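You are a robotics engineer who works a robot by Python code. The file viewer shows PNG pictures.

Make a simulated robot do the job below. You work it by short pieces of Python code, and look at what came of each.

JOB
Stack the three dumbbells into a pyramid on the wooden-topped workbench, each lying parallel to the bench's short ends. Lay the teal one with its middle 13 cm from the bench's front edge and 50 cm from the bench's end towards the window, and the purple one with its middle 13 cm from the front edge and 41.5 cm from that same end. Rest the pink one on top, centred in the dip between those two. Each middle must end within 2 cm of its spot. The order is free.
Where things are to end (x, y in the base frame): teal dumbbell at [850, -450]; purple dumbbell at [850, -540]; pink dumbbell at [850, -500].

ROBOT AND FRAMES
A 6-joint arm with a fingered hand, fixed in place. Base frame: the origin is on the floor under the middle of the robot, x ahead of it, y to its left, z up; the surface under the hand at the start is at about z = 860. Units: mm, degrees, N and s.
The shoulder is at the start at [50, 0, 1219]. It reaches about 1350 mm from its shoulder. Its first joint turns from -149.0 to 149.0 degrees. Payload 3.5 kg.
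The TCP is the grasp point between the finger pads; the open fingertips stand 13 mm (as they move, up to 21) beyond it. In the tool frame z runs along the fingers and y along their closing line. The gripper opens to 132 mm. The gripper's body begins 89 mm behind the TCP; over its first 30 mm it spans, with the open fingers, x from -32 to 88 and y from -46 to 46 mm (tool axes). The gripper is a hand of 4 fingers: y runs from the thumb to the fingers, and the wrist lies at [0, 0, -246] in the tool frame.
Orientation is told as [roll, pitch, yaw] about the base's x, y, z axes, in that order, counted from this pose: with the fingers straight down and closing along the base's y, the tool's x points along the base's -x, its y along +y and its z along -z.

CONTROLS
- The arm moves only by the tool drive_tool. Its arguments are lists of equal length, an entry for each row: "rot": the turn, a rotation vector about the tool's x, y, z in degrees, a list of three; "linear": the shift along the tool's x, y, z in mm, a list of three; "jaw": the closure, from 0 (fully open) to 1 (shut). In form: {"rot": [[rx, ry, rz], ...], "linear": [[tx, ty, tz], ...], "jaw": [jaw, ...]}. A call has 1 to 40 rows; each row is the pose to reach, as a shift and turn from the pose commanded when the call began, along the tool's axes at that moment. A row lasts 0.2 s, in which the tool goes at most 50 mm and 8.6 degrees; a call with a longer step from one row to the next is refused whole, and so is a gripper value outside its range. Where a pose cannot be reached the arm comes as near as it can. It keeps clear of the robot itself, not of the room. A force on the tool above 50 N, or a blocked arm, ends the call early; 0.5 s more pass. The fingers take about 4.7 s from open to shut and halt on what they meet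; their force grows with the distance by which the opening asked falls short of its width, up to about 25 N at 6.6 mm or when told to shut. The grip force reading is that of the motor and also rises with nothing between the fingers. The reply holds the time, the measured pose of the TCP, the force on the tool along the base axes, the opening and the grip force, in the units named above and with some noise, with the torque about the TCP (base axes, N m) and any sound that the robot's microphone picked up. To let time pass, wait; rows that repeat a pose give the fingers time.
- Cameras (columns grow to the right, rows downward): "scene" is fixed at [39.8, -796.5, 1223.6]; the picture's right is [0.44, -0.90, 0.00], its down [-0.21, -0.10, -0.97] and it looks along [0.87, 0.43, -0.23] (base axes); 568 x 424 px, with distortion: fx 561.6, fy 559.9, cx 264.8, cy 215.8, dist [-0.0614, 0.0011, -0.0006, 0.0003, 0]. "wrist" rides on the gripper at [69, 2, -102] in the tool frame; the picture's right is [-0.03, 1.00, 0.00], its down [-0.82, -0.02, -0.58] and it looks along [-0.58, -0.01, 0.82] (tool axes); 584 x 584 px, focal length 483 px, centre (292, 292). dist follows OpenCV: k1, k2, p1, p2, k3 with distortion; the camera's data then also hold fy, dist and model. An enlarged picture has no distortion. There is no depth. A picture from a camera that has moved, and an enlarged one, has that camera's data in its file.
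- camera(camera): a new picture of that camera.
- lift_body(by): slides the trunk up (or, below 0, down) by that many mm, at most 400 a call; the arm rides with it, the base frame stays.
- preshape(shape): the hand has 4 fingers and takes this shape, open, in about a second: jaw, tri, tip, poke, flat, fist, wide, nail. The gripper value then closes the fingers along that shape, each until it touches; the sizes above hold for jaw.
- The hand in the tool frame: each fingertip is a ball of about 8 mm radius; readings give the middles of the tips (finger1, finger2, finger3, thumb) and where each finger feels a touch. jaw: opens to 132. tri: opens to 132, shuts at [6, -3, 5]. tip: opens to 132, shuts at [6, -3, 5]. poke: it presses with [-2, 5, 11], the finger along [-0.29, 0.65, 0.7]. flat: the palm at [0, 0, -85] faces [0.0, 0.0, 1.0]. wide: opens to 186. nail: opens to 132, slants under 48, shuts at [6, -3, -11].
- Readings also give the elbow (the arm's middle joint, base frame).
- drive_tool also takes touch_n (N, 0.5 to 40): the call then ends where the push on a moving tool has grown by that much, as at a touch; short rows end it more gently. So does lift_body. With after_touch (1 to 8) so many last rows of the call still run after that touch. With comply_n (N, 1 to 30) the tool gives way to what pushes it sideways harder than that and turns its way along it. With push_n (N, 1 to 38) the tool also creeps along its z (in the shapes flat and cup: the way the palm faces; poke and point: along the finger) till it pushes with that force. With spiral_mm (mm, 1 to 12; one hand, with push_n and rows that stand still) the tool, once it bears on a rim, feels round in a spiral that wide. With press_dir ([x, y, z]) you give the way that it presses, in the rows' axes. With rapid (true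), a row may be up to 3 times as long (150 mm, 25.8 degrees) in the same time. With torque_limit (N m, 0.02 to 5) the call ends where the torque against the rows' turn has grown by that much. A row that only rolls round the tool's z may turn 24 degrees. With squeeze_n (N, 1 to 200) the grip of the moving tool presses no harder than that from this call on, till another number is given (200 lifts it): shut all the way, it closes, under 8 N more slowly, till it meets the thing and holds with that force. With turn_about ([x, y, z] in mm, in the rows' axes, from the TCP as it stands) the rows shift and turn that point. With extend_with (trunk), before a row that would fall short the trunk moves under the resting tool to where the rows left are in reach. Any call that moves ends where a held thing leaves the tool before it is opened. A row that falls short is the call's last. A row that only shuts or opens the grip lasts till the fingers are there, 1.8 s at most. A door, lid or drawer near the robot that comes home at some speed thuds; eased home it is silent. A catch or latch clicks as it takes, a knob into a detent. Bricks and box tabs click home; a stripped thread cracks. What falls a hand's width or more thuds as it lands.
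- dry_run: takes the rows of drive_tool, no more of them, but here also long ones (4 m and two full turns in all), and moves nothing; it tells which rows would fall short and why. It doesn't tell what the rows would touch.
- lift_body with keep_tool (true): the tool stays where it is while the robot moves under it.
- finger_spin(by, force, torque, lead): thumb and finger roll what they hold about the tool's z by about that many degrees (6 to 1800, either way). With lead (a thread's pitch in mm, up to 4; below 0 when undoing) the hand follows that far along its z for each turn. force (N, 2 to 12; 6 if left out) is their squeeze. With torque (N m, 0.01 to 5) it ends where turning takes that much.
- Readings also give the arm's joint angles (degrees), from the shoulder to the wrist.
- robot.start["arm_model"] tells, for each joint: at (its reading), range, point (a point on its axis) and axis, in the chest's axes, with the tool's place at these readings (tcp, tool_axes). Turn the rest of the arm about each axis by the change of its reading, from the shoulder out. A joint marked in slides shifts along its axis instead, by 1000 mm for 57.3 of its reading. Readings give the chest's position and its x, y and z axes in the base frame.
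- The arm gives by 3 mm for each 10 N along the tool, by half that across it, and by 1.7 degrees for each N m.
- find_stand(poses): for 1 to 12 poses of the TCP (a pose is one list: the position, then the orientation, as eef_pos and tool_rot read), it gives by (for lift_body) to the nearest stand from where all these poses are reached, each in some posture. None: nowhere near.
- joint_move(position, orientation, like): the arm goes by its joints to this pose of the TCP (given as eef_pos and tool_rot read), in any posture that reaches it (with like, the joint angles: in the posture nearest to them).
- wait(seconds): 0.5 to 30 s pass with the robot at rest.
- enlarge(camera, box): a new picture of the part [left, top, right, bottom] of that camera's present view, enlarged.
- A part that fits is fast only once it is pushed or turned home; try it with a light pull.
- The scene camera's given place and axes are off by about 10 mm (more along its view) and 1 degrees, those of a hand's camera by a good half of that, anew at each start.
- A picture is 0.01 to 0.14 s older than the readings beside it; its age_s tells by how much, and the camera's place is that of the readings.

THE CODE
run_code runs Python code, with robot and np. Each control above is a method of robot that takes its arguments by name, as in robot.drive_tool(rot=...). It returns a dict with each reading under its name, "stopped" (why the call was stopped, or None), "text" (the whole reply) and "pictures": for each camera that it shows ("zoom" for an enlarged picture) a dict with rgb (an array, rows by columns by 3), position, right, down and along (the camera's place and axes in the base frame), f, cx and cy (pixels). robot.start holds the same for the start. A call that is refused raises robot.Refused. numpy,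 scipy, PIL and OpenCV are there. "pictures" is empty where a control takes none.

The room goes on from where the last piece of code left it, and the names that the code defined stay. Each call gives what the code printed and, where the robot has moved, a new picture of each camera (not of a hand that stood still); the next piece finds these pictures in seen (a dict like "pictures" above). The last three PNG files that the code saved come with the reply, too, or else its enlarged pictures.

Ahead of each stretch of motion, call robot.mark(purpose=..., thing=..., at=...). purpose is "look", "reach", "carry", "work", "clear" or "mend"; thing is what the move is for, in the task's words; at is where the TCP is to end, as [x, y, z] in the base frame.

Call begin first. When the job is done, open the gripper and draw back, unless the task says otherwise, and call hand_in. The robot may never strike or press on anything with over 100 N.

Request:
begin()

```text
The code runs in /workdir/runs/start0.
clock: 0.0
eef_pos: [791.1, 19.9, 972.6]
tool_rot: [0.0, 0.0, -0.1]
force: [-0.6, 0.1, -0.1]
wrist_torque: [-0.03, -0.01, 0.04]
finger_gap: 132.0
finger_force: 0.0
shape: jaw
fingertips: [[18.2, 73.6, 5.1], [-17.7, 74.3, 4.9], [-18.1, -74.5, 5.5], [17.7, -73.6, 5.0]]
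joint angles: [-1.7, 0.0, 7.5, 7.5, 0.0, -90.0, -88.3]
elbow: [691.8, 21.2, 1219.1]
trunk travel left (down, up): [-884.0, 86.0]
chest position: [0.1, 0.5, 1218.7]
chest axes: [[1.0, 0.0, 0.0], [0.0, 1.0, 0.0], [0.0, 0.0, 1.0]]
at 0 s; pictures: scene, wrist
```

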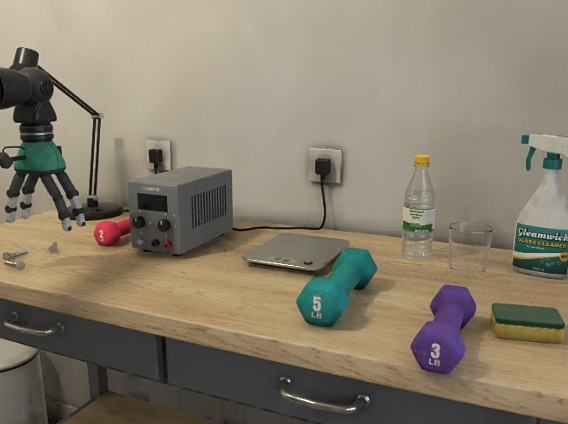

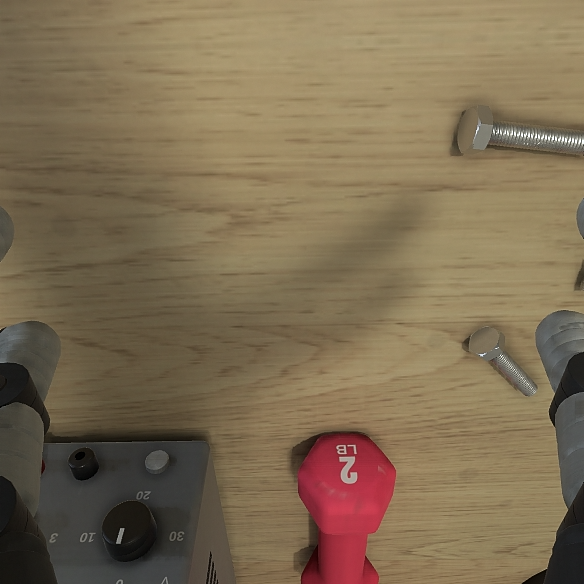

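```python
import numpy as np, json
from PIL import Image
s=robot.start
print({k:(v if k not in('pictures',) else None) for k,v in s.items()})
for k,p in s['pictures'].items():
    print(k,{a:(b if a!='rgb' else b.shape) for a,b in p.items()})
    Image.fromarray(p['rgb']).resize((p['rgb'].shape[1]*2,p['rgb'].shape[0]*2),Image.LANCZOS).save(f'start_{k}.png')
```

```text
{'stopped': None, 'text': 'clock: 0.0\neef_pos: [791.1, 19.9, 972.6]\ntool_rot: [0.0, 0.0, -0.1]\nforce: [-0.6, 0.1, -0.1]\nwrist_torque: [-0.03, -0.01, 0.04]\nfinger_gap: 132.0\nfinger_force: 0.0\nshape: jaw\nfingertips: [[18.2, 73.6, 5.1], [-17.7, 74.3, 4.9], [-18.1, -74.5, 5.5], [17.7, -73.6, 5.0]]\njoint angles: [-1.7, 0.0, 7.5, 7.5, 0.0, -90.0, -88.3]\nelbow: [691.8, 21.2, 1219.1]\ntrunk travel left (down, up): [-884.0, 86.0]\nchest position: [0.1, 0.5, 1218.7]\nchest axes: [[1.0, 0.0, 0.0], [0.0, 1.0, 0.0], [0.0, 0.0, 1.0]]', 'clock': 0.0, 'eef_pos': [791.1, 19.9, 972.6], 'tool_rot': [0.0, 0.0, -0.1], 'force': [-0.6, 0.1, -0.1], 'wrist_torque': [-0.03, -0.01, 0.04], 'finger_gap': 132.0, 'finger_force': 0.0, 'shape': 'jaw', 'fingertips': [[18.2, 73.6, 5.1], [-17.7, 74.3, 4.9], [-18.1, -74.5, 5.5], [17.7, -73.6, 5.0]], 'joint angles': [-1.7, 0.0, 7.5, 7.5, 0.0, -90.0, -88.3], 'elbow': [691.8, 21.2, 1219.1], 'trunk travel left (down, up)': [-884.0, 86.0], 'chest position': [0.1, 0.5, 1218.7], 'chest axes': [[1.0, 0.0, 0.0], [0.0, 1.0, 0.0], [0.0, 0.0, 1.0]], 'pictures': None, 'arm_model': {'at': [-1.67, 0.01, 7.46, 7.46, 0.0, -90.0, -88.33], 'range': [[-147.0, 147.0], [0.0, 0.0], [0.0, 18.0], [0.0, 18.0], [-164.0, 164.0], [-115.0, 115.0], [-172.0, 172.0]], 'point': [[50.0, 0.0, -110.0], [50.0, 0.0, 0.0], [539.9, 14.3, 0.0], [690.0, 18.6, 0.0], [690.0, 18.6, 0.0], [790.0, 21.5, 0.0], [790.0, 21.5, -65.0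]], 'axis': [[0.0, 0.0, -1.0], [0.0, 0.0, 0.0], [0.9996, 0.0291, 0.0], [0.9996, 0.0291, 0.0], [0.9996, 0.0291, 0.0], [0.0291, -0.9996, 0.0], [0.0, 0.0, -1.0]], 'slides': [False, False, True, True, False, False, False], 'tcp': [790.0, 21.5, -246.3], 'tool_axes': [[-1.0, 0.0, 0.0], [0.0, 1.0, 0.0], [0.0, 0.0, -1.0]]}}
scene {'position': array([  39.8, -796.5, 1223.6]), 'right': array([ 0.4382, -0.8989,  0.    ]), 'down': array([-0.2108, -0.1028, -0.9721]), 'along': array([ 0.8738,  0.426 , -0.2345]), 'f': 561.6, 'cx': 264.8, 'cy': 215.8, 'fy': 559.9, 'dist': array([-0.0614,  0.0011, -0.0006,  0.0003,  0.    ]), 'model': 'radial', 'age_s': 0.093, 'rgb': (424, 568, 3)}
wrist {'position': array([ 721.4,   23.3, 1073.8]), 'right': array([2.590e-02, 9.997e-01, 6.000e-04]), 'down': array([ 0.8155, -0.0215,  0.5784]), 'along': array([ 0.5782, -0.0145, -0.8158]), 'f': 483.2, 'cx': 292.0, 'cy': 292.0, 'age_s': 0.052, 'rgb': (584, 584, 3)}
at 0 s; pictures: start_scene.png, start_wrist.png
```

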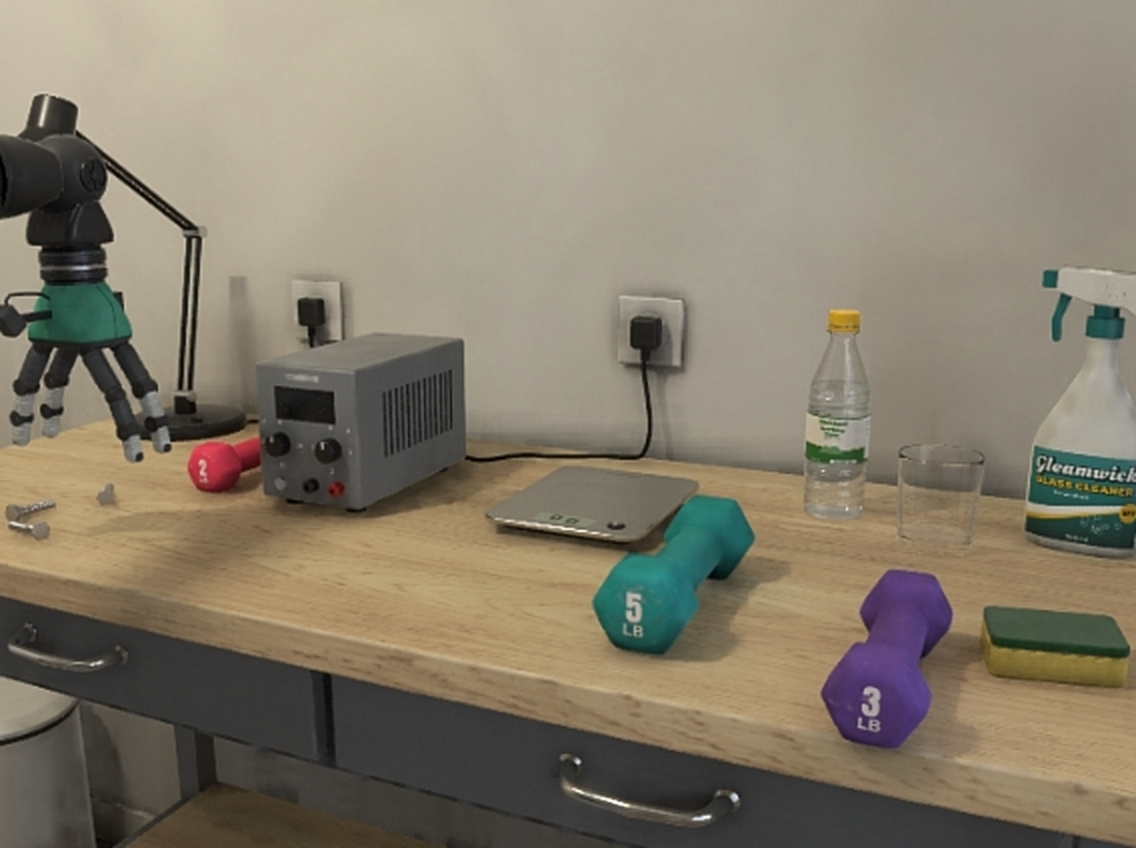

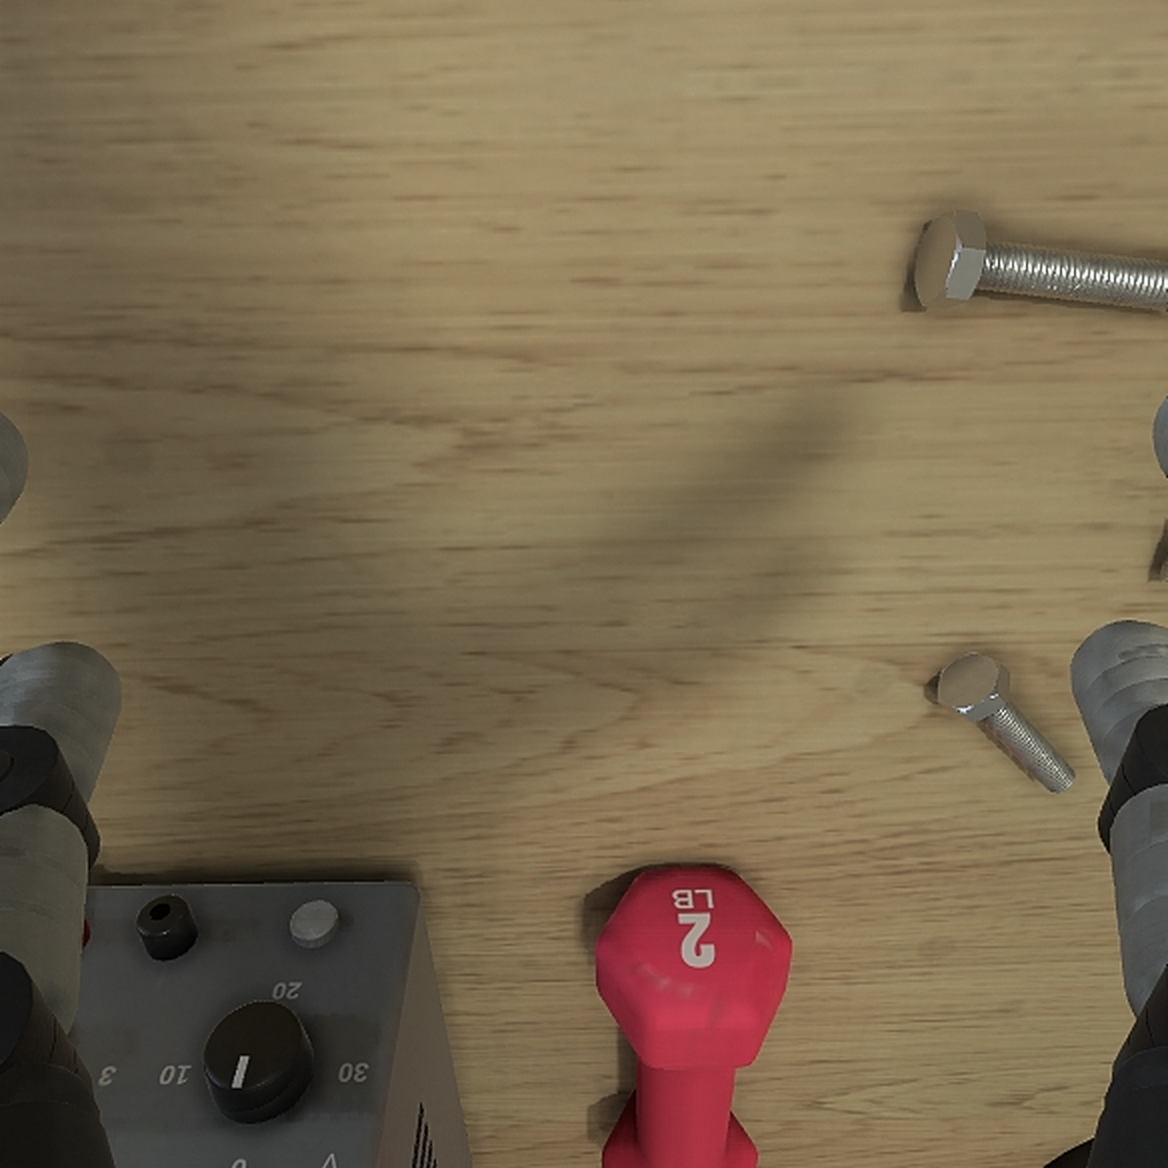

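```python
import cv2
def ray(p,u,v):
    if p.get('dist') is not None:
        K=np.array([[p['f'],0,p['cx']],[0,p.get('fy',p['f']),p['cy']],[0,0,1]])
        n=cv2.undistortPoints(np.array([[[u,v]]],float),K,np.array(p['dist']))[0,0]
    else:
        n=np.array([(u-p['cx'])/p['f'],(v-p['cy'])/p.get('fy',p['f'])])
    d=n[0]*np.array(p['right'])+n[1]*np.array(p['down'])+np.array(p['along'])
    return np.array(p['position'],float),d
def onz(p,u,v,z):
    o,d=ray(p,u,v); return o+d*(z-o[2])/d[2]
def proj(p,P):
    P=np.atleast_2d(P)-np.array(p['position'])
    x=P@p['right'];y=P@p['down'];z=P@p['along']
    x=x/z;y=y/z
    if p.get('dist') is not None:
        k1,k2,p1,p2,k3=p['dist'];r2=x*x+y*y
        a=1+k1*r2+k2*r2**2+k3*r2**3
        x,y=x*a+2*p1*x*y+p2*(r2+2*x*x),y*a+p1*(r2+2*y*y)+2*p2*x*y
    return np.c_[x*p['f']+p['cx'],y*p.get('fy',p['f'])+p['cy']]
Z={}
for n,b in dict(teal=[280,235,390,345],purple=[390,275,500,385],pink=[70,190,160,280]).items():
    r=robot.enlarge(camera='scene',box=b)
    p=r['pictures']['zoom'];Z[n]=p
    print(n,{a:(b if a!='rgb' else b.shape) for a,b in p.items()})
    Image.fromarray(p['rgb']).save(f'z_{n}.png')
```

```text
teal {'position': array([  39.8, -796.5, 1223.6]), 'right': array([ 0.4382, -0.8989,  0.    ]), 'down': array([-0.2108, -0.1028, -0.9721]), 'along': array([ 0.8738,  0.426 , -0.2345]), 'f': 2127.0, 'cx': 16.5, 'cy': -73.0, 'age_s': 0.093, 'rgb': (421, 568, 3)}
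purple {'position': array([  39.8, -796.5, 1223.6]), 'right': array([ 0.4382, -0.8989,  0.    ]), 'down': array([-0.2108, -0.1028, -0.9721]), 'along': array([ 0.8738,  0.426 , -0.2345]), 'f': 2092.1, 'cx': -395.8, 'cy': -222.4, 'age_s': 0.093, 'rgb': (421, 568, 3)}
pink {'position': array([  39.8, -796.5, 1223.6]), 'right': array([ 0.4382, -0.8989,  0.    ]), 'down': array([-0.2108, -0.1028, -0.9721]), 'along': array([ 0.8738,  0.426 , -0.2345]), 'f': 2596.9, 'cx': 981.2, 'cy': 120.3, 'age_s': 0.093, 'rgb': (421, 568, 3)}
at 0 s; pictures: z_teal.png, z_purple.png, z_pink.png
```

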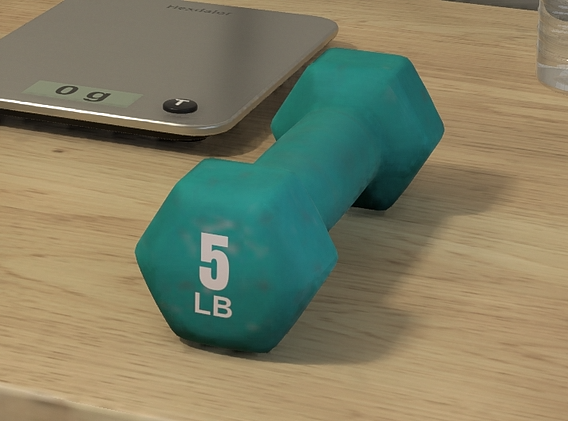

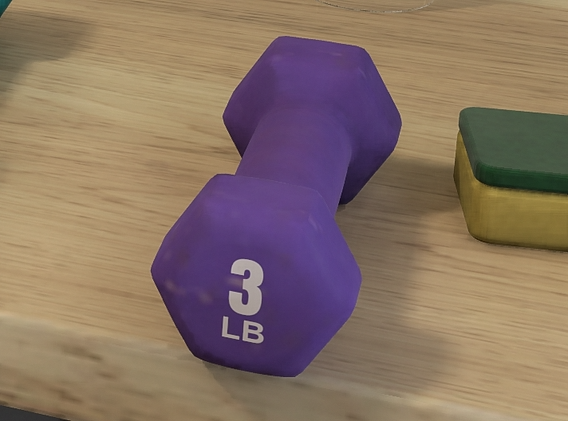

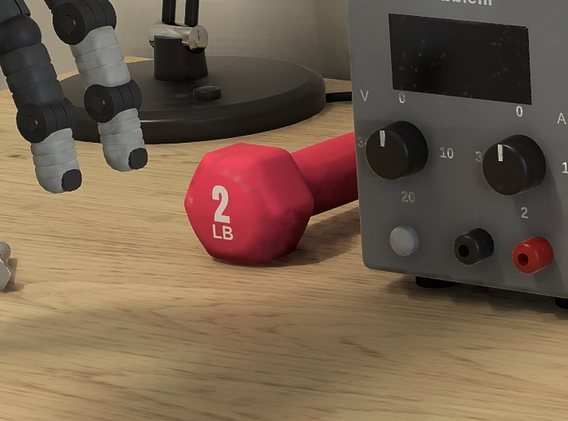

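```python
S=robot.start['pictures']['scene'];W=robot.start['pictures']['wrist']
np.set_printoptions(precision=1,suppress=True)
z0=860
print('teal bottom',onz(Z['teal'],183,343,z0),onz(Z['teal'],270,353,z0),'far',onz(Z['teal'],387,210,z0))
print('purple bottom',onz(Z['purple'],198,358,z0),onz(Z['purple'],298,377,z0),'far',onz(Z['purple'],350,204,z0))
print('pink bottom',onz(Z['pink'],212,261,z0),onz(Z['pink'],270,264,z0))
print('pink wrist',onz(W,322,435,z0),onz(W,365,435,z0))
for uv in [(0,281),(160,316),(300,347),(420,374),(567,403)]: print('edge',onz(S,*uv,z0))
print('sponge',[onz(S,*uv,z0) for uv in [(494,337),(562,343)]])
print('scale',[onz(S,*uv,z0+15) for uv in [(243,257),(318,271),(350,241),(283,233)]])
print('psu',[onz(S,*uv,z0+8) for uv in [(132,248),(181,255),(233,229)]], onz(W,208,442,z0+8))
print('bottle',onz(S,417,258,z0),'glass',onz(S,468,274,z0),'spray',onz(S,540,278,z0))
print('bolt',onz(S,53,250,z0), onz(W,485,343,z0+8))
# top-down rectification
xs=np.arange(1400,550,-1.0);ys=np.arange(400,-1000,-1.0)
X,Y=np.meshgrid(xs,ys,indexing='ij')
uv=proj(S,np.c_[X.ravel(),Y.ravel(),np.full(X.size,z0)]).reshape(X.shape+(2,)).astype(np.float32)
im=cv2.remap(S['rgb'],uv[...,0],uv[...,1],cv2.INTER_CUBIC)
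for x in range(600,1400,100): cv2.line(im,(0,1400-x),(1399,1400-x),(255,255,255),1);cv2.putText(im,str(x),(0,1400-x),0,.5,(255,255,0))
for y in range(-900,400,100): cv2.line(im,(400-y,0),(400-y,849),(255,255,255),1);cv2.putText(im,str(y),(400-y,12),0,.5,(255,255,0))
Image.fromarray(im).save('top.png')
```

```text
teal bottom [ 782.1 -509.2  860. ] [ 788.5 -543.8  860. ] far [ 961.3 -540.9  860. ]
purple bottom [ 717.5 -693.8  860. ] [ 719.3 -726.7  860. ] far [ 869.4 -725.4  860. ]
pink bottom [967.4  72.9 860. ] [975.8  44.1 860. ]
pink wrist [993.8  37.  860. ] [994.5  66.5 860. ]
edge [704.4  81.6 860. ]
edge [ 709.4 -284.8  860. ]
edge [ 708.4 -525.5  860. ]
edge [ 704.4 -693.   860. ]
edge [ 707.3 -864.1  860. ]
sponge [array([ 858.7, -770.8,  860. ]), array([ 878.4, -862.6,  860. ])]
scale [array([ 997.9, -280.2,  875. ]), array([ 983.4, -447.8,  875. ]), array([1205.7, -439.8,  875. ]), array([1202.2, -277.4,  875. ])]
psu [array([966.7, -21.5, 868. ]), array([ 972. , -146.7,  868. ]), array([1205.7, -141.1,  868. ])] [988.8 -39.8 868. ]
bottle [1192.7 -591.9  860. ] glass [1132.8 -702.3  860. ] spray [1167.5 -831.4  860. ]
bolt [896.5 144.1 860. ] [905.4 127.6 868. ]
at 0 s; pictures: top.png
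```

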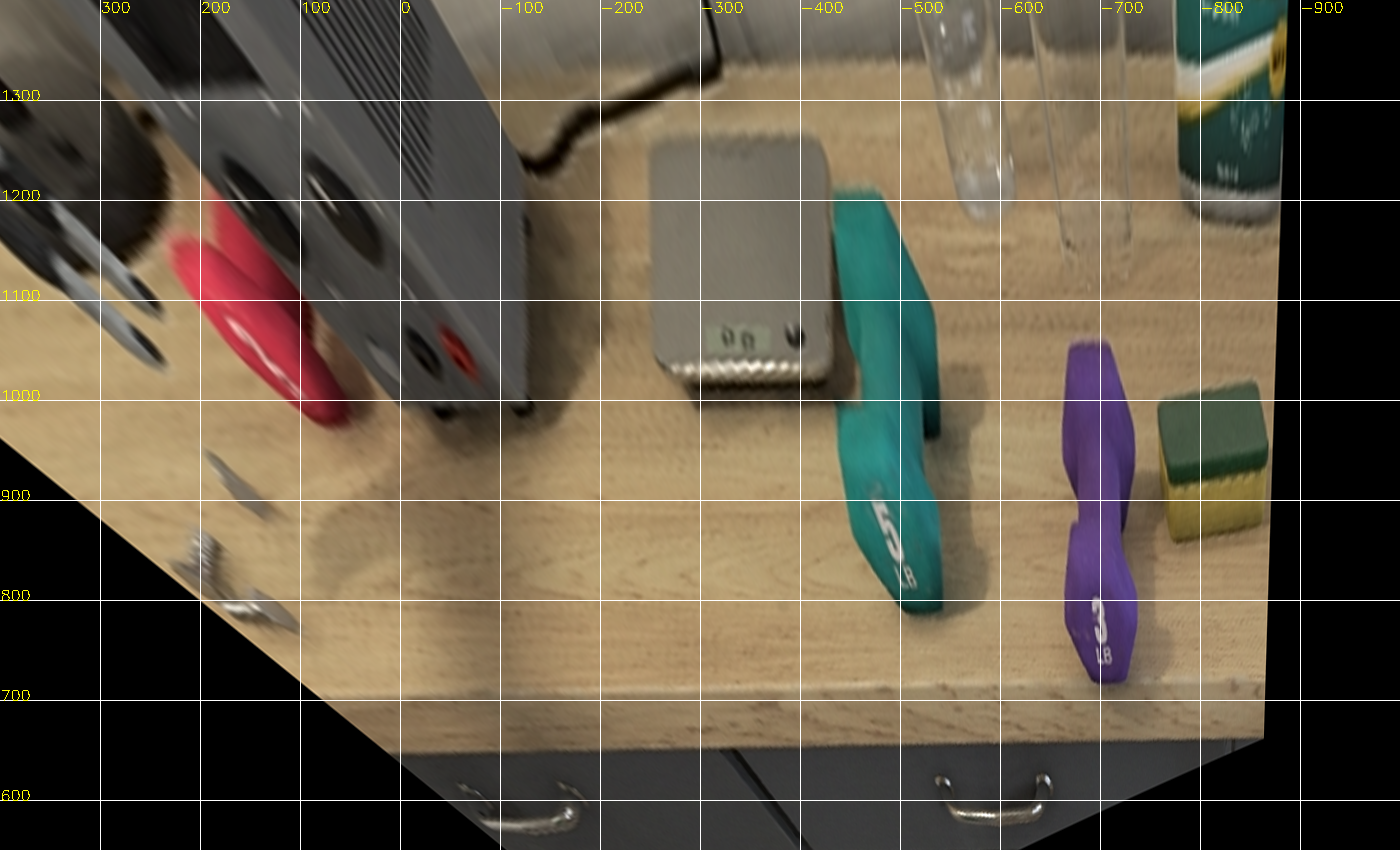

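```python
from scipy.spatial.transform import Rotation as Rot
R0=np.diag([-1.,1,-1])
def Rm(rpy): return Rot.from_euler('xyz',rpy,degrees=True).as_matrix()@R0
cmd=dict(p=np.array([790.5,21.0,972.5]),R=Rm([0,0,0]),jaw=0.0)
def rows(poses):
    lin=[];rot=[];jaw=[]
    for p,rpy,j in poses:
        lin.append((cmd['R'].T@(np.array(p,float)-cmd['p'])).tolist())
        rot.append(Rot.from_matrix(cmd['R'].T@Rm(rpy)).as_rotvec(degrees=True).tolist())
        jaw.append(float(j))
    return dict(rot=rot,linear=lin,jaw=jaw)
for P in [[880,-525,975],[880,-525,930],[880,-525,885],[800,-710,885],[1070,52,885],[850,-500,1040],[850,-500,1058]]:
    r=robot.dry_run(**rows([(P,[0,0,0],0)]))
    print(P,r['text'])
print(robot.find_stand(poses=[[880,-525,885,0,0,0]])['text'])
print(robot.find_stand(poses=[[880,-525,885,0,0,0],[880,-525,975,0,0,0]])['text'])
r=robot.enlarge(camera='scene',box=[0,30,130,240]);Z['hand']=r['pictures']['zoom']
r=robot.enlarge(camera='scene',box=[0,165,100,240]);Z['tips']=r['pictures']['zoom']
```

```text
[880, -525, 975] would fall short: row 1 (row 1: the arm can't take that pose from this posture; short by 12.0 mm and 0.0 degrees; no clear posture reaches the last pose from here; with extend_with the robot looks for a place from which the rows are in reach)
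fingertips at the last pose, as now bent (base frame): [[861.0, -450.0, 970.0], [897.0, -450.0, 970.0], [897.0, -598.0, 970.0], [861.0, -598.0, 970.0]]
[880, -525, 930] would fall short: row 1 (row 1: the arm can't take that pose from this posture; short by 520.0 mm and 0.0 degrees; no clear posture reaches the last pose from here; with extend_with the robot looks for a place from which the rows are in reach)
fingertips at the last pose, as now bent (base frame): [[861.0, -450.0, 925.0], [897.0, -450.0, 925.0], [897.0, -598.0, 925.0], [861.0, -598.0, 925.0]]
[880, -525, 885] would fall short: row 1 (row 1: the arm can't take that pose from this posture; short by 549.0 mm and 0.0 degrees; no clear posture reaches the last pose from here; with extend_with the robot looks for a place from which the rows are in reach)
fingertips at the last pose, as now bent (base frame): [[861.0, -450.0, 880.0], [897.0, -450.0, 880.0], [897.0, -598.0, 880.0], [861.0, -598.0, 880.0]]
[800, -710, 885] would fall short: row 1 (row 1: the arm can't take that pose from this posture; short by 723.0 mm and 0.0 degrees; no clear posture reaches the last pose from here; with extend_with the robot looks for a place from which the rows are in reach)
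fingertips at the last pose, as now bent (base frame): [[781.0, -635.0, 880.0], [817.0, -635.0, 880.0], [817.0, -783.0, 880.0], [781.0, -783.0, 880.0]]
[1070, 52, 885] would fall short: row 1 (row 1: the arm can't take that pose from this posture; short by 290.0 mm and 0.0 degrees; no clear posture reaches the last pose from here; with extend_with the robot looks for a place from which the rows are in reach)
fingertips at the last pose, as now bent (base frame): [[1051.0, 127.0, 880.0], [1087.0, 127.0, 880.0], [1087.0, -21.0, 880.0], [1051.0, -21.0, 880.0]]
[850, -500, 1040] would fall short: row 1 (row 1: the arm can't take that pose from this posture; short by 517.0 mm and 0.0 degrees; no clear posture reaches the last pose from here; with extend_with the robot looks for a place from which the rows are in reach)
fingertips at the last pose, as now bent (base frame): [[831.0, -425.0, 1035.0], [867.0, -425.0, 1035.0], [867.0, -573.0, 1035.0], [831.0, -573.0, 1035.0]]
[850, -500, 1058] would fall short: row 1 (row 1: the arm can't take that pose from this posture; short by 520.0 mm and 0.0 degrees; no clear posture reaches the last pose from here; with extend_with the robot looks for a place from which the rows are in reach)
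fingertips at the last pose, as now bent (base frame): [[831.0, -425.0, 1053.0], [867.0, -425.0, 1053.0], [867.0, -573.0, 1053.0], [831.0, -573.0, 1053.0]]
by: None
by: None
at 0 s; pictures: scene, wrist, 014_zoom.png, 015_zoom.png
```

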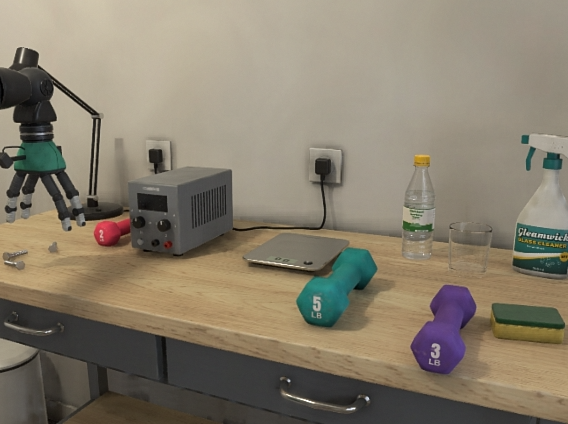

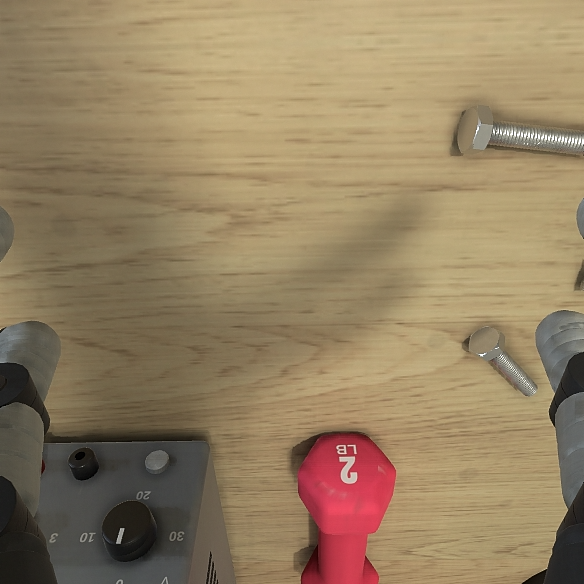

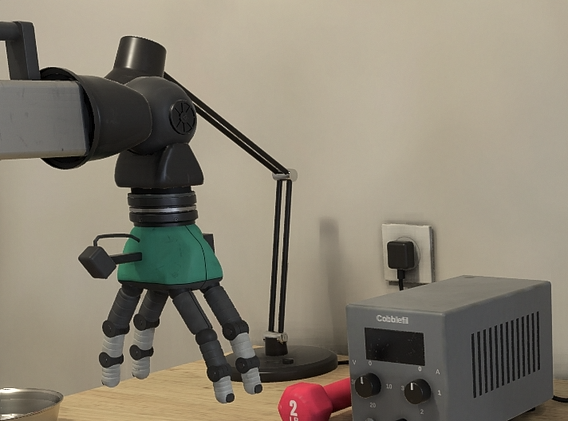

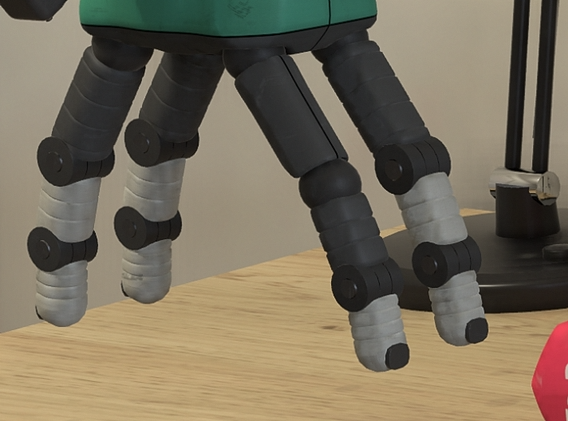

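```python
for dz in [0,-2,-5,-10,-20,-40,5,20]:
    r=robot.dry_run(**rows([(cmd['p']+[0,0,dz],[0,0,0],0)]))
    print(dz,r['text'].split('\n')[0])
for P in [[880,-525],[800,-710],[1070,52],[850,-453]]:
    r=robot.dry_run(**rows([(P+[972.5],[0,0,0],0)]))
    print(P,r['text'])
print({k:v for k,v in r.items() if k!='pictures'})
for z in [972.5,962.5,952.5,922.5,872.5,882.5]:
    print(z,robot.find_stand(poses=[[880,-525,z,0,0,0]])['text'])
```

```text
0 every row is in reach
-2 every row is in reach
-5 would fall short: row 1 (row 1: the arm can't take that pose from this posture; short by 5.0 mm and 0.0 degrees; no clear posture reaches the last pose from here; with extend_with the robot looks for a place from which the rows are in reach)
-10 would fall short: row 1 (row 1: the arm can't take that pose from this posture; short by 10.0 mm and 0.0 degrees; no clear posture reaches the last pose from here; with extend_with the robot looks for a place from which the rows are in reach)
-20 would fall short: row 1 (row 1: the arm can't take that pose from this posture; short by 20.0 mm and 0.0 degrees; no clear posture reaches the last pose from here; with extend_with the robot looks for a place from which the rows are in reach)
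-40 would fall short: row 1 (row 1: the arm can't take that pose from this posture; short by 39.0 mm and 0.0 degrees; no clear posture reaches the last pose from here; with extend_with the robot looks for a place from which the rows are in reach)
5 would fall short: row 1 (row 1: the arm can't take that pose from this posture; short by 5.0 mm and 0.0 degrees; no clear posture reaches the last pose from here; with extend_with the robot looks for a place from which the rows are in reach)
20 would fall short: row 1 (row 1: the arm can't take that pose from this posture; short by 20.0 mm and 0.0 degrees; no clear posture reaches the last pose from here; with extend_with the robot looks for a place from which the rows are in reach)
[880, -525] every row is in reach
fingertips at the last pose, as now bent (base frame): [[861.0, -450.0, 968.0], [897.0, -450.0, 968.0], [897.0, -598.0, 968.0], [861.0, -598.0, 968.0]]
[800, -710] every row is in reach
fingertips at the last pose, as now bent (base frame): [[781.0, -635.0, 968.0], [817.0, -635.0, 968.0], [817.0, -783.0, 968.0], [781.0, -783.0, 968.0]]
[1070, 52] every row is in reach
fingertips at the last pose, as now bent (base frame): [[1051.0, 127.0, 968.0], [1087.0, 127.0, 968.0], [1087.0, -21.0, 968.0], [1051.0, -21.0, 968.0]]
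[850, -453] every row is in reach
fingertips at the last pose, as now bent (base frame): [[831.0, -378.0, 968.0], [867.0, -378.0, 968.0], [867.0, -526.0, 968.0], [831.0, -526.0, 968.0]]
{'stopped': None, 'text': 'every row is in reach\nfingertips at the last pose, as now bent (base frame): [[831.0, -378.0, 968.0], [867.0, -378.0, 968.0], [867.0, -526.0, 968.0], [831.0, -526.0, 968.0]]', 'every row is in reach': '', 'fingertips at the last pose, as now bent (base frame)': [[831.0, -378.0, 968.0], [867.0, -378.0, 968.0], [867.0, -526.0, 968.0], [831.0, -526.0, 968.0]]}
972.5 by: 0.0
962.5 by: None
952.5 by: None
922.5 by: None
872.5 by: -100.0
882.5 by: None
at 0 s; pictures: scene, wrist
```

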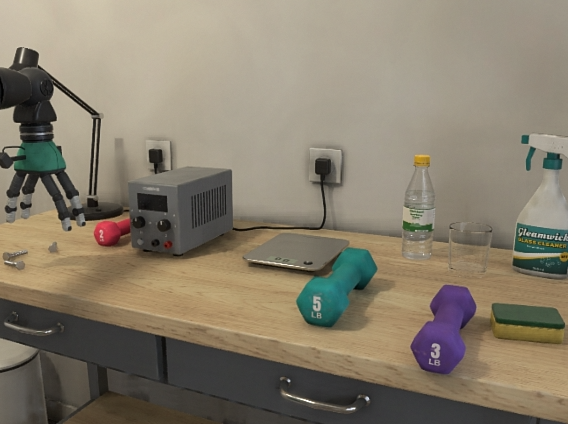

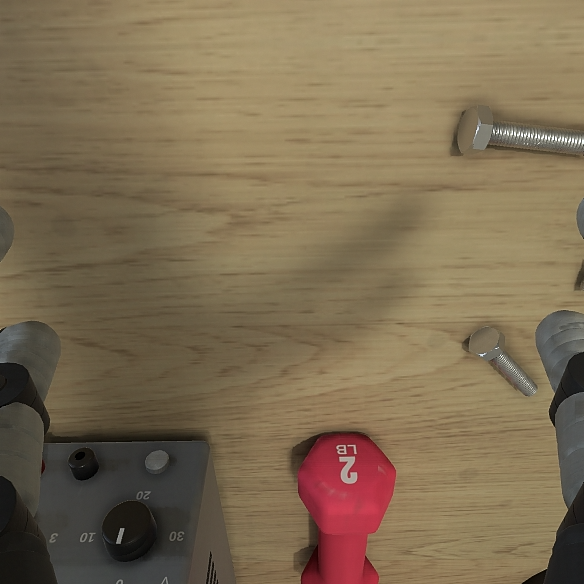

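```python
from scipy.optimize import least_squares
tips=np.array([[772.5,95,967.5],[808.5,95,967.5],[772.5,-53,967.5],[808.5,-53,967.5]])
obs=np.array([(60,302),(146,280),(382,346),(460,320)],float)
print(proj(Z['tips'],tips),obs,Z['tips']['f'])
def tri(*a):
    A=np.zeros((3,3));b=np.zeros(3);rs=[]
    for p,u,v in a:
        o,d=ray(p,u,v);d=d/np.linalg.norm(d);M=np.eye(3)-np.outer(d,d);A+=M;b+=M@o;rs.append((M,o))
    X=np.linalg.solve(A,b);return X,[round(float(np.linalg.norm(M@(X-o))),1) for M,o in rs]
print('2',tri((Z['pink'],221,204),(W,348,470)))
print('button',tri((Z['pink'],402,242),(W,157,463)))
print('black jack',tri((Z['pink'],466,249),(W,80,457)))
for n,pts,h in [('teal',[(135,252),(338,258),(271,125),(444,127)],35),('purple',[(151,268),(361,280),(222,117),(402,123)],31)]:
    print(n,[onz(Z[n],*q,860+h) for q in pts])
print('pink',[onz(W,*q,860+27) for q in [(298,482),(396,475),(301,578),(379,578)]])
```

```text
[[104.9 292.9]
 [187.8 271.5]
 [424.6 339.7]
 [502.9 315.7]] [[ 60. 302.]
 [146. 280.]
 [382. 346.]
 [460. 320.]] 3096.8
2 (array([961. ,  51.7, 900.3]), [8.4, 8.4])
button (array([956.1, -58.4, 897. ]), [8.3, 8.3])
black jack (array([ 947.5, -100.1,  900.1]), [6.9, 6.9])
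teal [array([ 782.7, -487.5,  895. ]), array([ 812.6, -563. ,  895. ]), array([ 956.5, -484.2,  895. ]), array([ 989.6, -558.9,  895. ])]
purple [array([ 715.2, -676.4,  891. ]), array([ 737.6, -742.4,  891. ]), array([ 861.5, -674.5,  891. ]), array([ 887. , -740.7,  891. ])]
pink [array([1006.9,   20. ,  887. ]), array([1000.9,   83.6,  887. ]), array([1140.2,   19.9,  887. ]), array([1141.9,   83.6,  887. ])]
at 0 s; pictures: none, as the robot has not moved
```

```python
cmd['yaw']=0.0
LOG=[]
def show(r):
    LOG.append(r);print(r['text'])
def path(pts,yaw=None,jaw=None,vmax=42,nmin=3,jaw_end=1.0):
    P=np.array([cmd['p']]+[list(p)+([cmd['p'][2]] if len(p)==2 else []) for p in pts],float)
    # Bezier through control points
    t=np.linspace(0,1,400);from math import comb
    k=len(P)-1;C=sum(comb(k,i)*((1-t)**(k-i)*t**i)[:,None]*P[i] for i in range(k+1))
    L=np.r_[0,np.cumsum(np.linalg.norm(np.diff(C,axis=0),axis=1))]
    n=max(nmin,int(np.ceil(1.5*L[-1]/vmax)))
    yaw=cmd['yaw'] if yaw is None else yaw;jaw=cmd['jaw'] if jaw is None else jaw
    out=[]
    for i in range(1,n+1):
        u=i/n;s=u*u*(3-2*u)
        p=np.array([np.interp(s*L[-1],L,C[:,a]) for a in range(3)])
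        out.append((p,[0,0,cmd['yaw']+(yaw-cmd['yaw'])*s],cmd['jaw']+(jaw-cmd['jaw'])*min(1,u/jaw_end)))
    return out
def drive(poses,**kw):
    r=robot.drive_tool(**rows(poses),**kw)
    p,rpy,j=poses[-1]
    if r['stopped'] is None: cmd.update(p=np.array(p,float),R=Rm(rpy),jaw=j,yaw=rpy[2])
    else: cmd.update(p=np.array(r['eef_pos']),R=Rm(r['tool_rot']),jaw=j,yaw=r['tool_rot'][2])
    show(r);return r
def lift(by,**kw):
    r=robot.lift_body(by=float(by),**kw)
    if r['stopped'] is None: cmd['p']=cmd['p']+[0,0,by]
    else: cmd['p'][2]=r['chest position'][2]-246.3
    show(r);return r
robot.mark(purpose='reach',thing='teal dumbbell',at=[820,-525,972.5])
r=drive(path([(820,-525)],jaw=0.36))
```

```text
clock: 4.4
eef_pos: [819.7, -526.1, 971.9]
tool_rot: [0.0, 0.0, -0.1]
force: [0.8, -0.6, 0.4]
wrist_torque: [0.04, 0.0, 0.03]
finger_gap: 84.8
finger_force: 0.0
shape: jaw
fingertips: [[17.9, 50.1, 5.1], [-18.1, 50.2, 4.9], [-17.7, -49.6, 4.8], [18.3, -50.5, 4.7]]
joint angles: [34.4, 0.0, 12.9, 12.9, 0.0, -90.0, -124.4]
elbow: [736.8, -469.3, 1218.4]
joints allow a turn about the tool's z of: [290.0, -40.0]
trunk travel left (down, up): [-884.0, 86.0]
chest position: [0.1, 0.5, 1218.7]
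chest axes: [[1.0, 0.0, 0.0], [0.0, 1.0, 0.0], [0.0, 0.0, 1.0]]
at 4 s; pictures: scene, wrist
```

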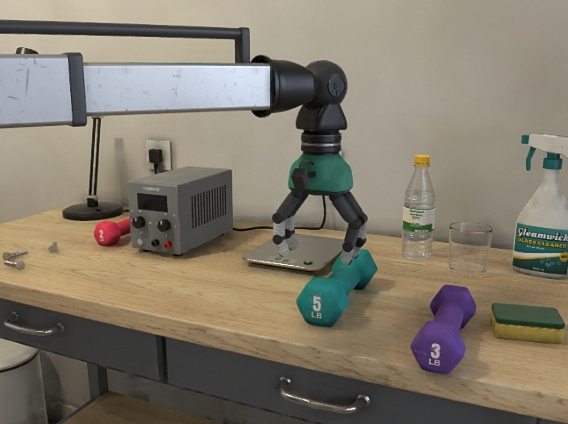

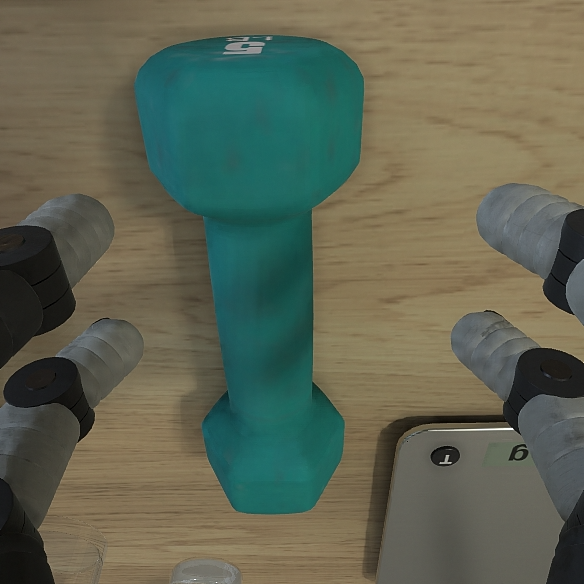

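```python
W1=seen['wrist'];S1=seen['scene']
print({a:(b if a!='rgb' else b.shape) for a,b in W1.items()})
r=robot.enlarge(camera='scene',box=[260,200,380,290]);Z['tips1']=r['pictures']['zoom']
def save(p,name,k=2,pts=None):
    im=cv2.resize(p['rgb'],None,fx=k,fy=k,interpolation=cv2.INTER_CUBIC)
    if pts is not None:
        for u,v in pts: cv2.circle(im,(int(round(u*k)),int(round(v*k))),3,(255,0,0),-1)
    Image.fromarray(im).save(name)
tips1=np.array([[820-18,-525.5+50,967.3],[820+18,-525.5+50,967.3],[820-18,-525.5-50,967.3],[820+18,-525.5-50,967.3]])
save(Z['tips1'],'a.png',2,proj(Z['tips1'],tips1));save(W1,'b.png',2,proj(W1,tips1))
print(proj(W1,tips1),proj(Z['tips1'],tips1))
```

```text
{'position': array([ 749.9, -524.8, 1074. ]), 'right': array([0., 1., 0.]), 'down': array([ 0.8, -0. ,  0.6]), 'along': array([ 0.6, -0. , -0.8]), 'f': 483.2, 'cx': 292.0, 'cy': 292.0, 'age_s': 0.05, 'rgb': (584, 584, 3)}
[[501.7 208.3]
 [473.2 324.4]
 [ 89.5 218. ]
 [123.  331.4]] [[163.7 241.5]
 [204.9 213.4]
 [456.9 282.9]
 [489.3 251.9]]
at 4 s; pictures: a.png, b.png
```

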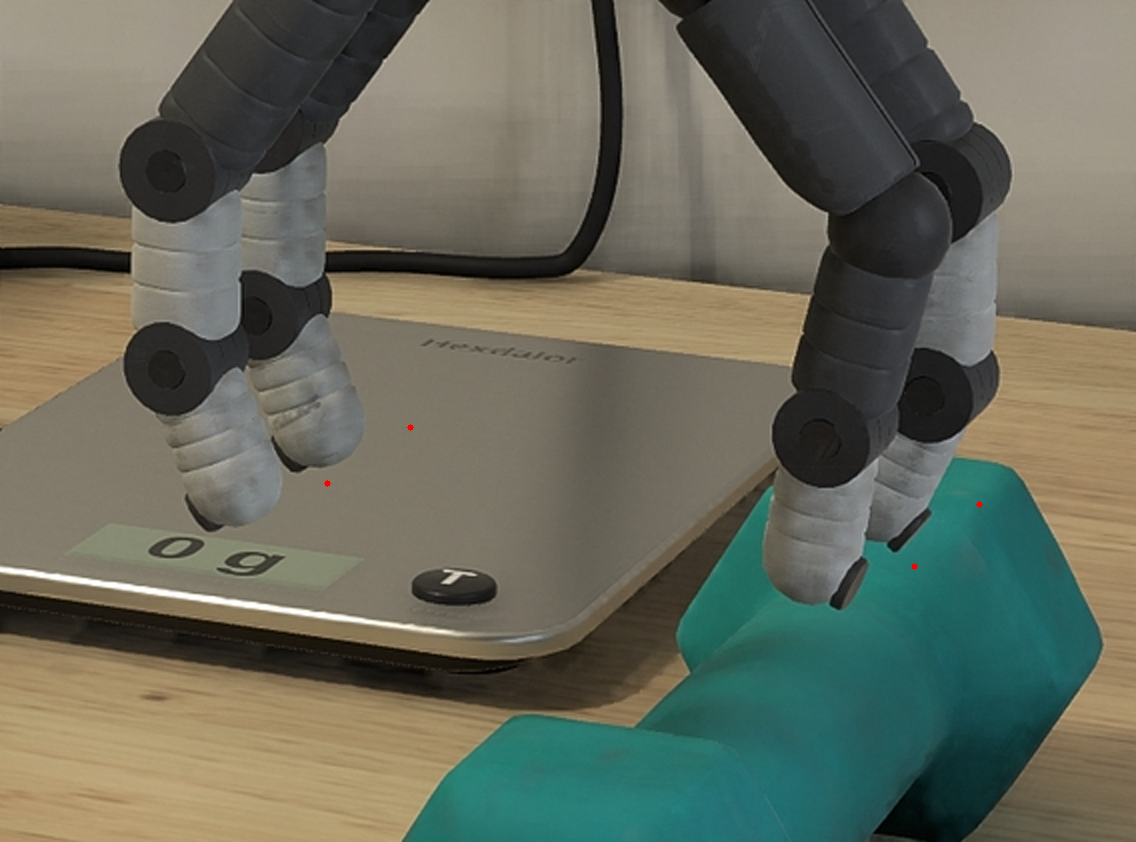

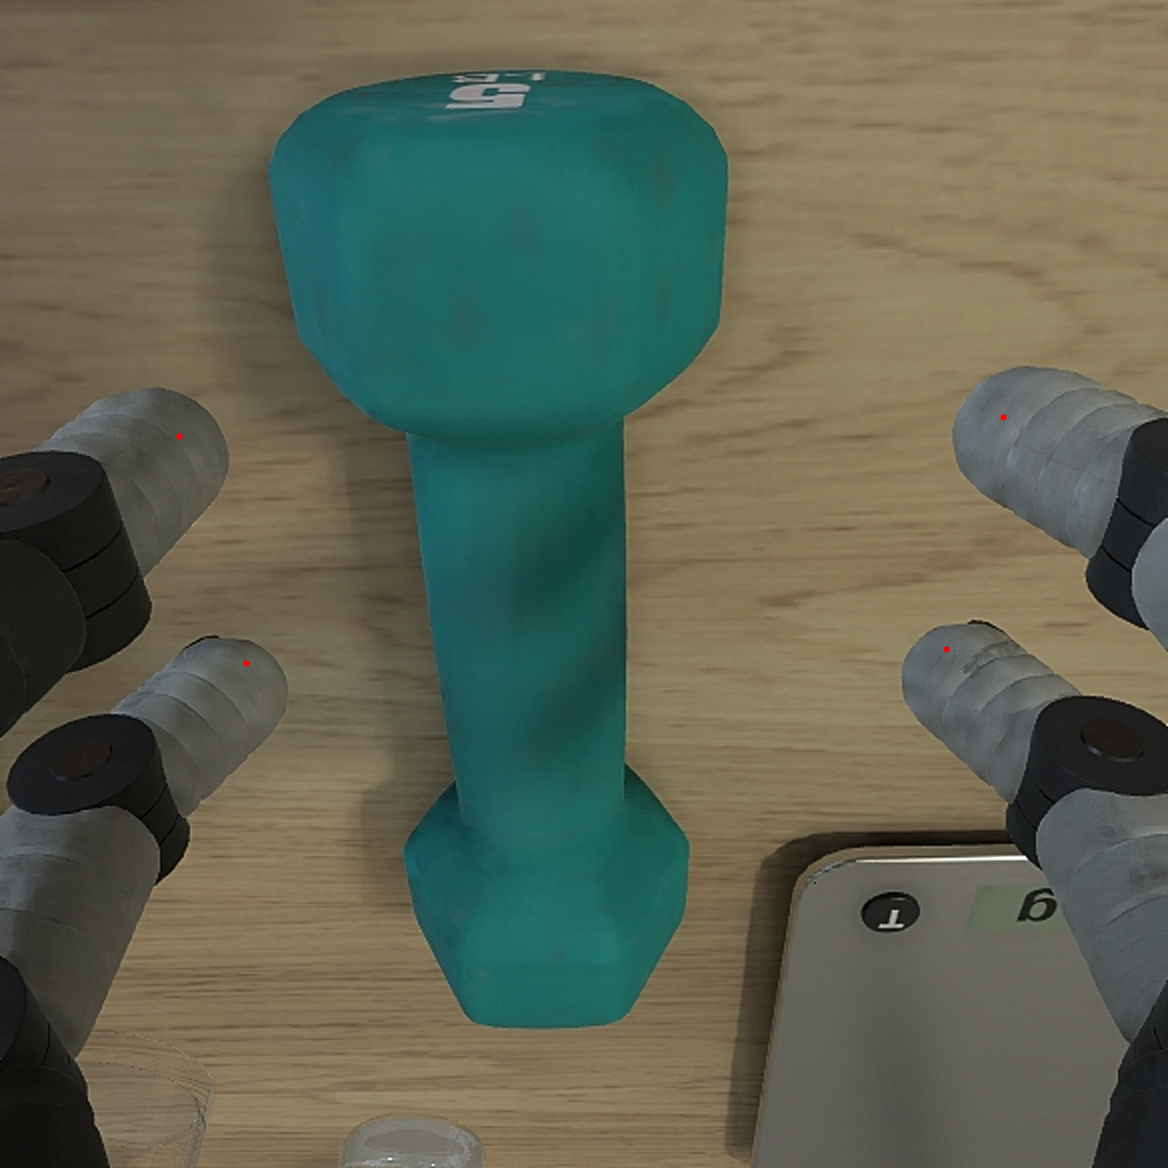

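```python
np.set_printoptions(precision=2,suppress=True)
# nominal wrist camera in tool frame
def camtool(p,pos,rpy):
    R=Rm(rpy);return R.T@(p['position']-np.array(pos)),R.T@np.c_[p['right'],p['down'],p['along']]
c0,A0=camtool(W,robot.start['eef_pos'],robot.start['tool_rot']);c1,A1=camtool(W1,LOG[0]['eef_pos'],LOG[0]['tool_rot'])
print(c0,c1);print(A0,A1)
cT=np.array([69.4,2.4,-101.7]);U,_,Vt=np.linalg.svd(A0+A1);AT=U@Vt
def wcam(p,pos,rpy,x=None):
    x=X if x is None else x
    R=Rm(rpy);A=R@Rot.from_rotvec(x[9:12],degrees=True).as_matrix()@AT
    q=dict(p);q.update(position=np.array(pos)+R@(cT+x[6:9]),right=A[:,0],down=A[:,1],along=A[:,2]);return q
def scam(p,x=None):
    x=X if x is None else x
    Rr=Rot.from_rotvec(x[3:6],degrees=True).as_matrix()
    q=dict(p);q.update(position=p['position']+x[:3],right=Rr@p['right'],down=Rr@p['down'],along=Rr@p['along']);return q
P0=[790.4,20.8,972.5];P1=[819.8,-525.6,972.3]
tips0=np.array([[-18,74,-5],[18,74,-5],[-18,-74,-5],[18,-74,-5]])+P0
tips1=np.array([[-18,50,-5],[18,50,-5],[-18,-50,-5],[18,-50,-5]])+P1
common=[((Z['pink'],221,204),(W,P0,348,470)),((Z['pink'],402,242),(W,P0,157,463)),((Z['pink'],466,249),(W,P0,80,457)),
((Z['tips1'],227.5,290),(W1,P1,445.5,458)),((Z['tips1'],126,280),(W1,P1,518.5,453)),((Z['teal'],214,261),(W1,P1,244,48))]
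def res(x):
    e=[x[:3]/8,x[3:6]/0.8,x[6:9]/4,x[9:12]/0.5]
    e.append((proj(scam(Z['tips'],x),tips0)-obs).ravel()/4)
    e.append((proj(scam(Z['tips1'],x),tips1)-np.array([(234,480),(318,422),(812,557),(887,497)])/2).ravel()/4)
    e.append((proj(wcam(W1,P1,[0,0,0],x),tips1)-np.array([(1020,433),(958,680),(162,454),(232,692)])/2).ravel()/3)
    for i,(a,b) in enumerate(common):
        Q=x[12+3*i:15+3*i]
        e.append((proj(scam(a[0],x),Q)[0]-a[1:])/2.5)
        e.append((proj(wcam(b[0],b[1],[0,0,0],x),Q)[0]-b[2:])/2)
    return np.concatenate(e)
x0=np.r_[np.zeros(12),np.concatenate([tri(a,(b[0],)+b[2:])[0] for a,b in common])]
sol=least_squares(res,x0);X=sol.x
print(X[:12]);print(X[12:].reshape(-1,3));print(sol.fun)
w=wcam(W1,P1,[0,0,0]);zt=scam(Z['teal'])
for q in [(135,85),(148,166),(364,78),(360,158),(202,428),(205,450),(345,424),(343,446)]: print(q,onz(w,*q,894))
```

```text
[  69.71    3.28 -101.2 ] [  69.8     1.18 -102.1 ]
[[-0.02 -0.82 -0.58]
 [ 1.   -0.02 -0.01]
 [-0.   -0.58  0.82]] [[-0.02 -0.82 -0.58]
 [ 1.   -0.02 -0.01]
 [-0.   -0.58  0.82]]
[ -3.56 -10.25  -0.89   0.21  -0.09  -0.53  -0.19  -1.77   5.31  -0.04
   0.43  -0.03]
[[ 974.67   49.2   892.61]
 [ 967.82  -64.72  889.8 ]
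 [ 958.3  -107.54  893.1 ]
 [1006.14 -436.54  883.64]
 [1003.7  -391.88  882.58]
 [ 773.92 -540.27  902.11]]
[-0.45 -1.28 -0.11  0.26 -0.11 -0.66 -0.05 -0.44  1.33 -0.07  0.86 -0.06
  0.35 -0.19 -0.33 -0.06 -0.39 -0.01 -0.24  0.46  0.43 -0.09  0.31  0.23
  0.47  0.05 -0.67 -0.08 -0.01  0.73  0.06 -0.73 -0.2   0.32  0.01 -0.48
  0.01 -0.01  0.   -0.01  0.3  -0.59  0.17 -0.61 -0.16  0.33 -0.09  0.33
 -0.06  0.   -0.07  0.03  0.13  0.03  0.14 -0.02 -0.02  0.   -0.01  0.01]
(135, 85) [ 785.48 -578.88  894.  ]
(148, 166) [ 813.8  -579.97  894.  ]
(364, 78) [ 785.1  -501.34  894.  ]
(360, 158) [ 812.63 -501.12  894.  ]
(202, 428) [ 962.   -579.09  894.  ]
(205, 450) [ 981.03 -579.85  894.  ]
(345, 424) [ 960.63 -500.84  894.  ]
(343, 446) [ 979.4  -501.24  894.  ]
at 4 s; pictures: none, as the robot has not moved
```

```python
for a,b in [((135,252),(364,78)),((444,127),(205,450)),((338,258),(148,166)),((271,125),(345,424))]:
    print(tri((zt,)+a,(w,)+b))
print('far top',tri((zt,368,52),(w,275,514)))
print('handle',[onz(w,*q,896) for q in [(204,218),(312,210),(228,392),(313,382)]])
zp=scam(Z['purple'])
print('purple',[onz(zp,*q,891) for q in [(151,268),(361,280),(222,117),(402,123)]])
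r=robot.enlarge(camera='scene',box=[180,300,420,424]);Z['edge']=r['pictures']['zoom']
e=scam(Z['edge'])
save(e,'a.png',2,proj(e,[[720,y,860] for y in range(-300,-720,-25)]))
```

```text
(array([ 784.99, -501.91,  895.27]), [0.4, 0.4])
(array([ 974.81, -579.08,  900.09]), [1.4, 1.4])
(array([ 812.97, -579.09,  895.81]), [0.3, 0.3])
(array([ 958.15, -501.1 ,  896.03]), [0.0, 0.0])
far top (array([ 987.1 , -539.04,  929.34]), [0.2, 0.2])
handle [array([ 834.62, -561.4 ,  896.  ]), array([ 832.21, -518.91,  896.  ]), array([ 932.2 , -561.63,  896.  ]), array([ 926.12, -518.38,  896.  ])]
purple [array([ 714.49, -691.44,  891.  ]), array([ 735.85, -757.78,  891.  ]), array([ 861.7 , -690.79,  891.  ]), array([ 886.08, -757.45,  891.  ])]
at 4 s; pictures: a.png
```

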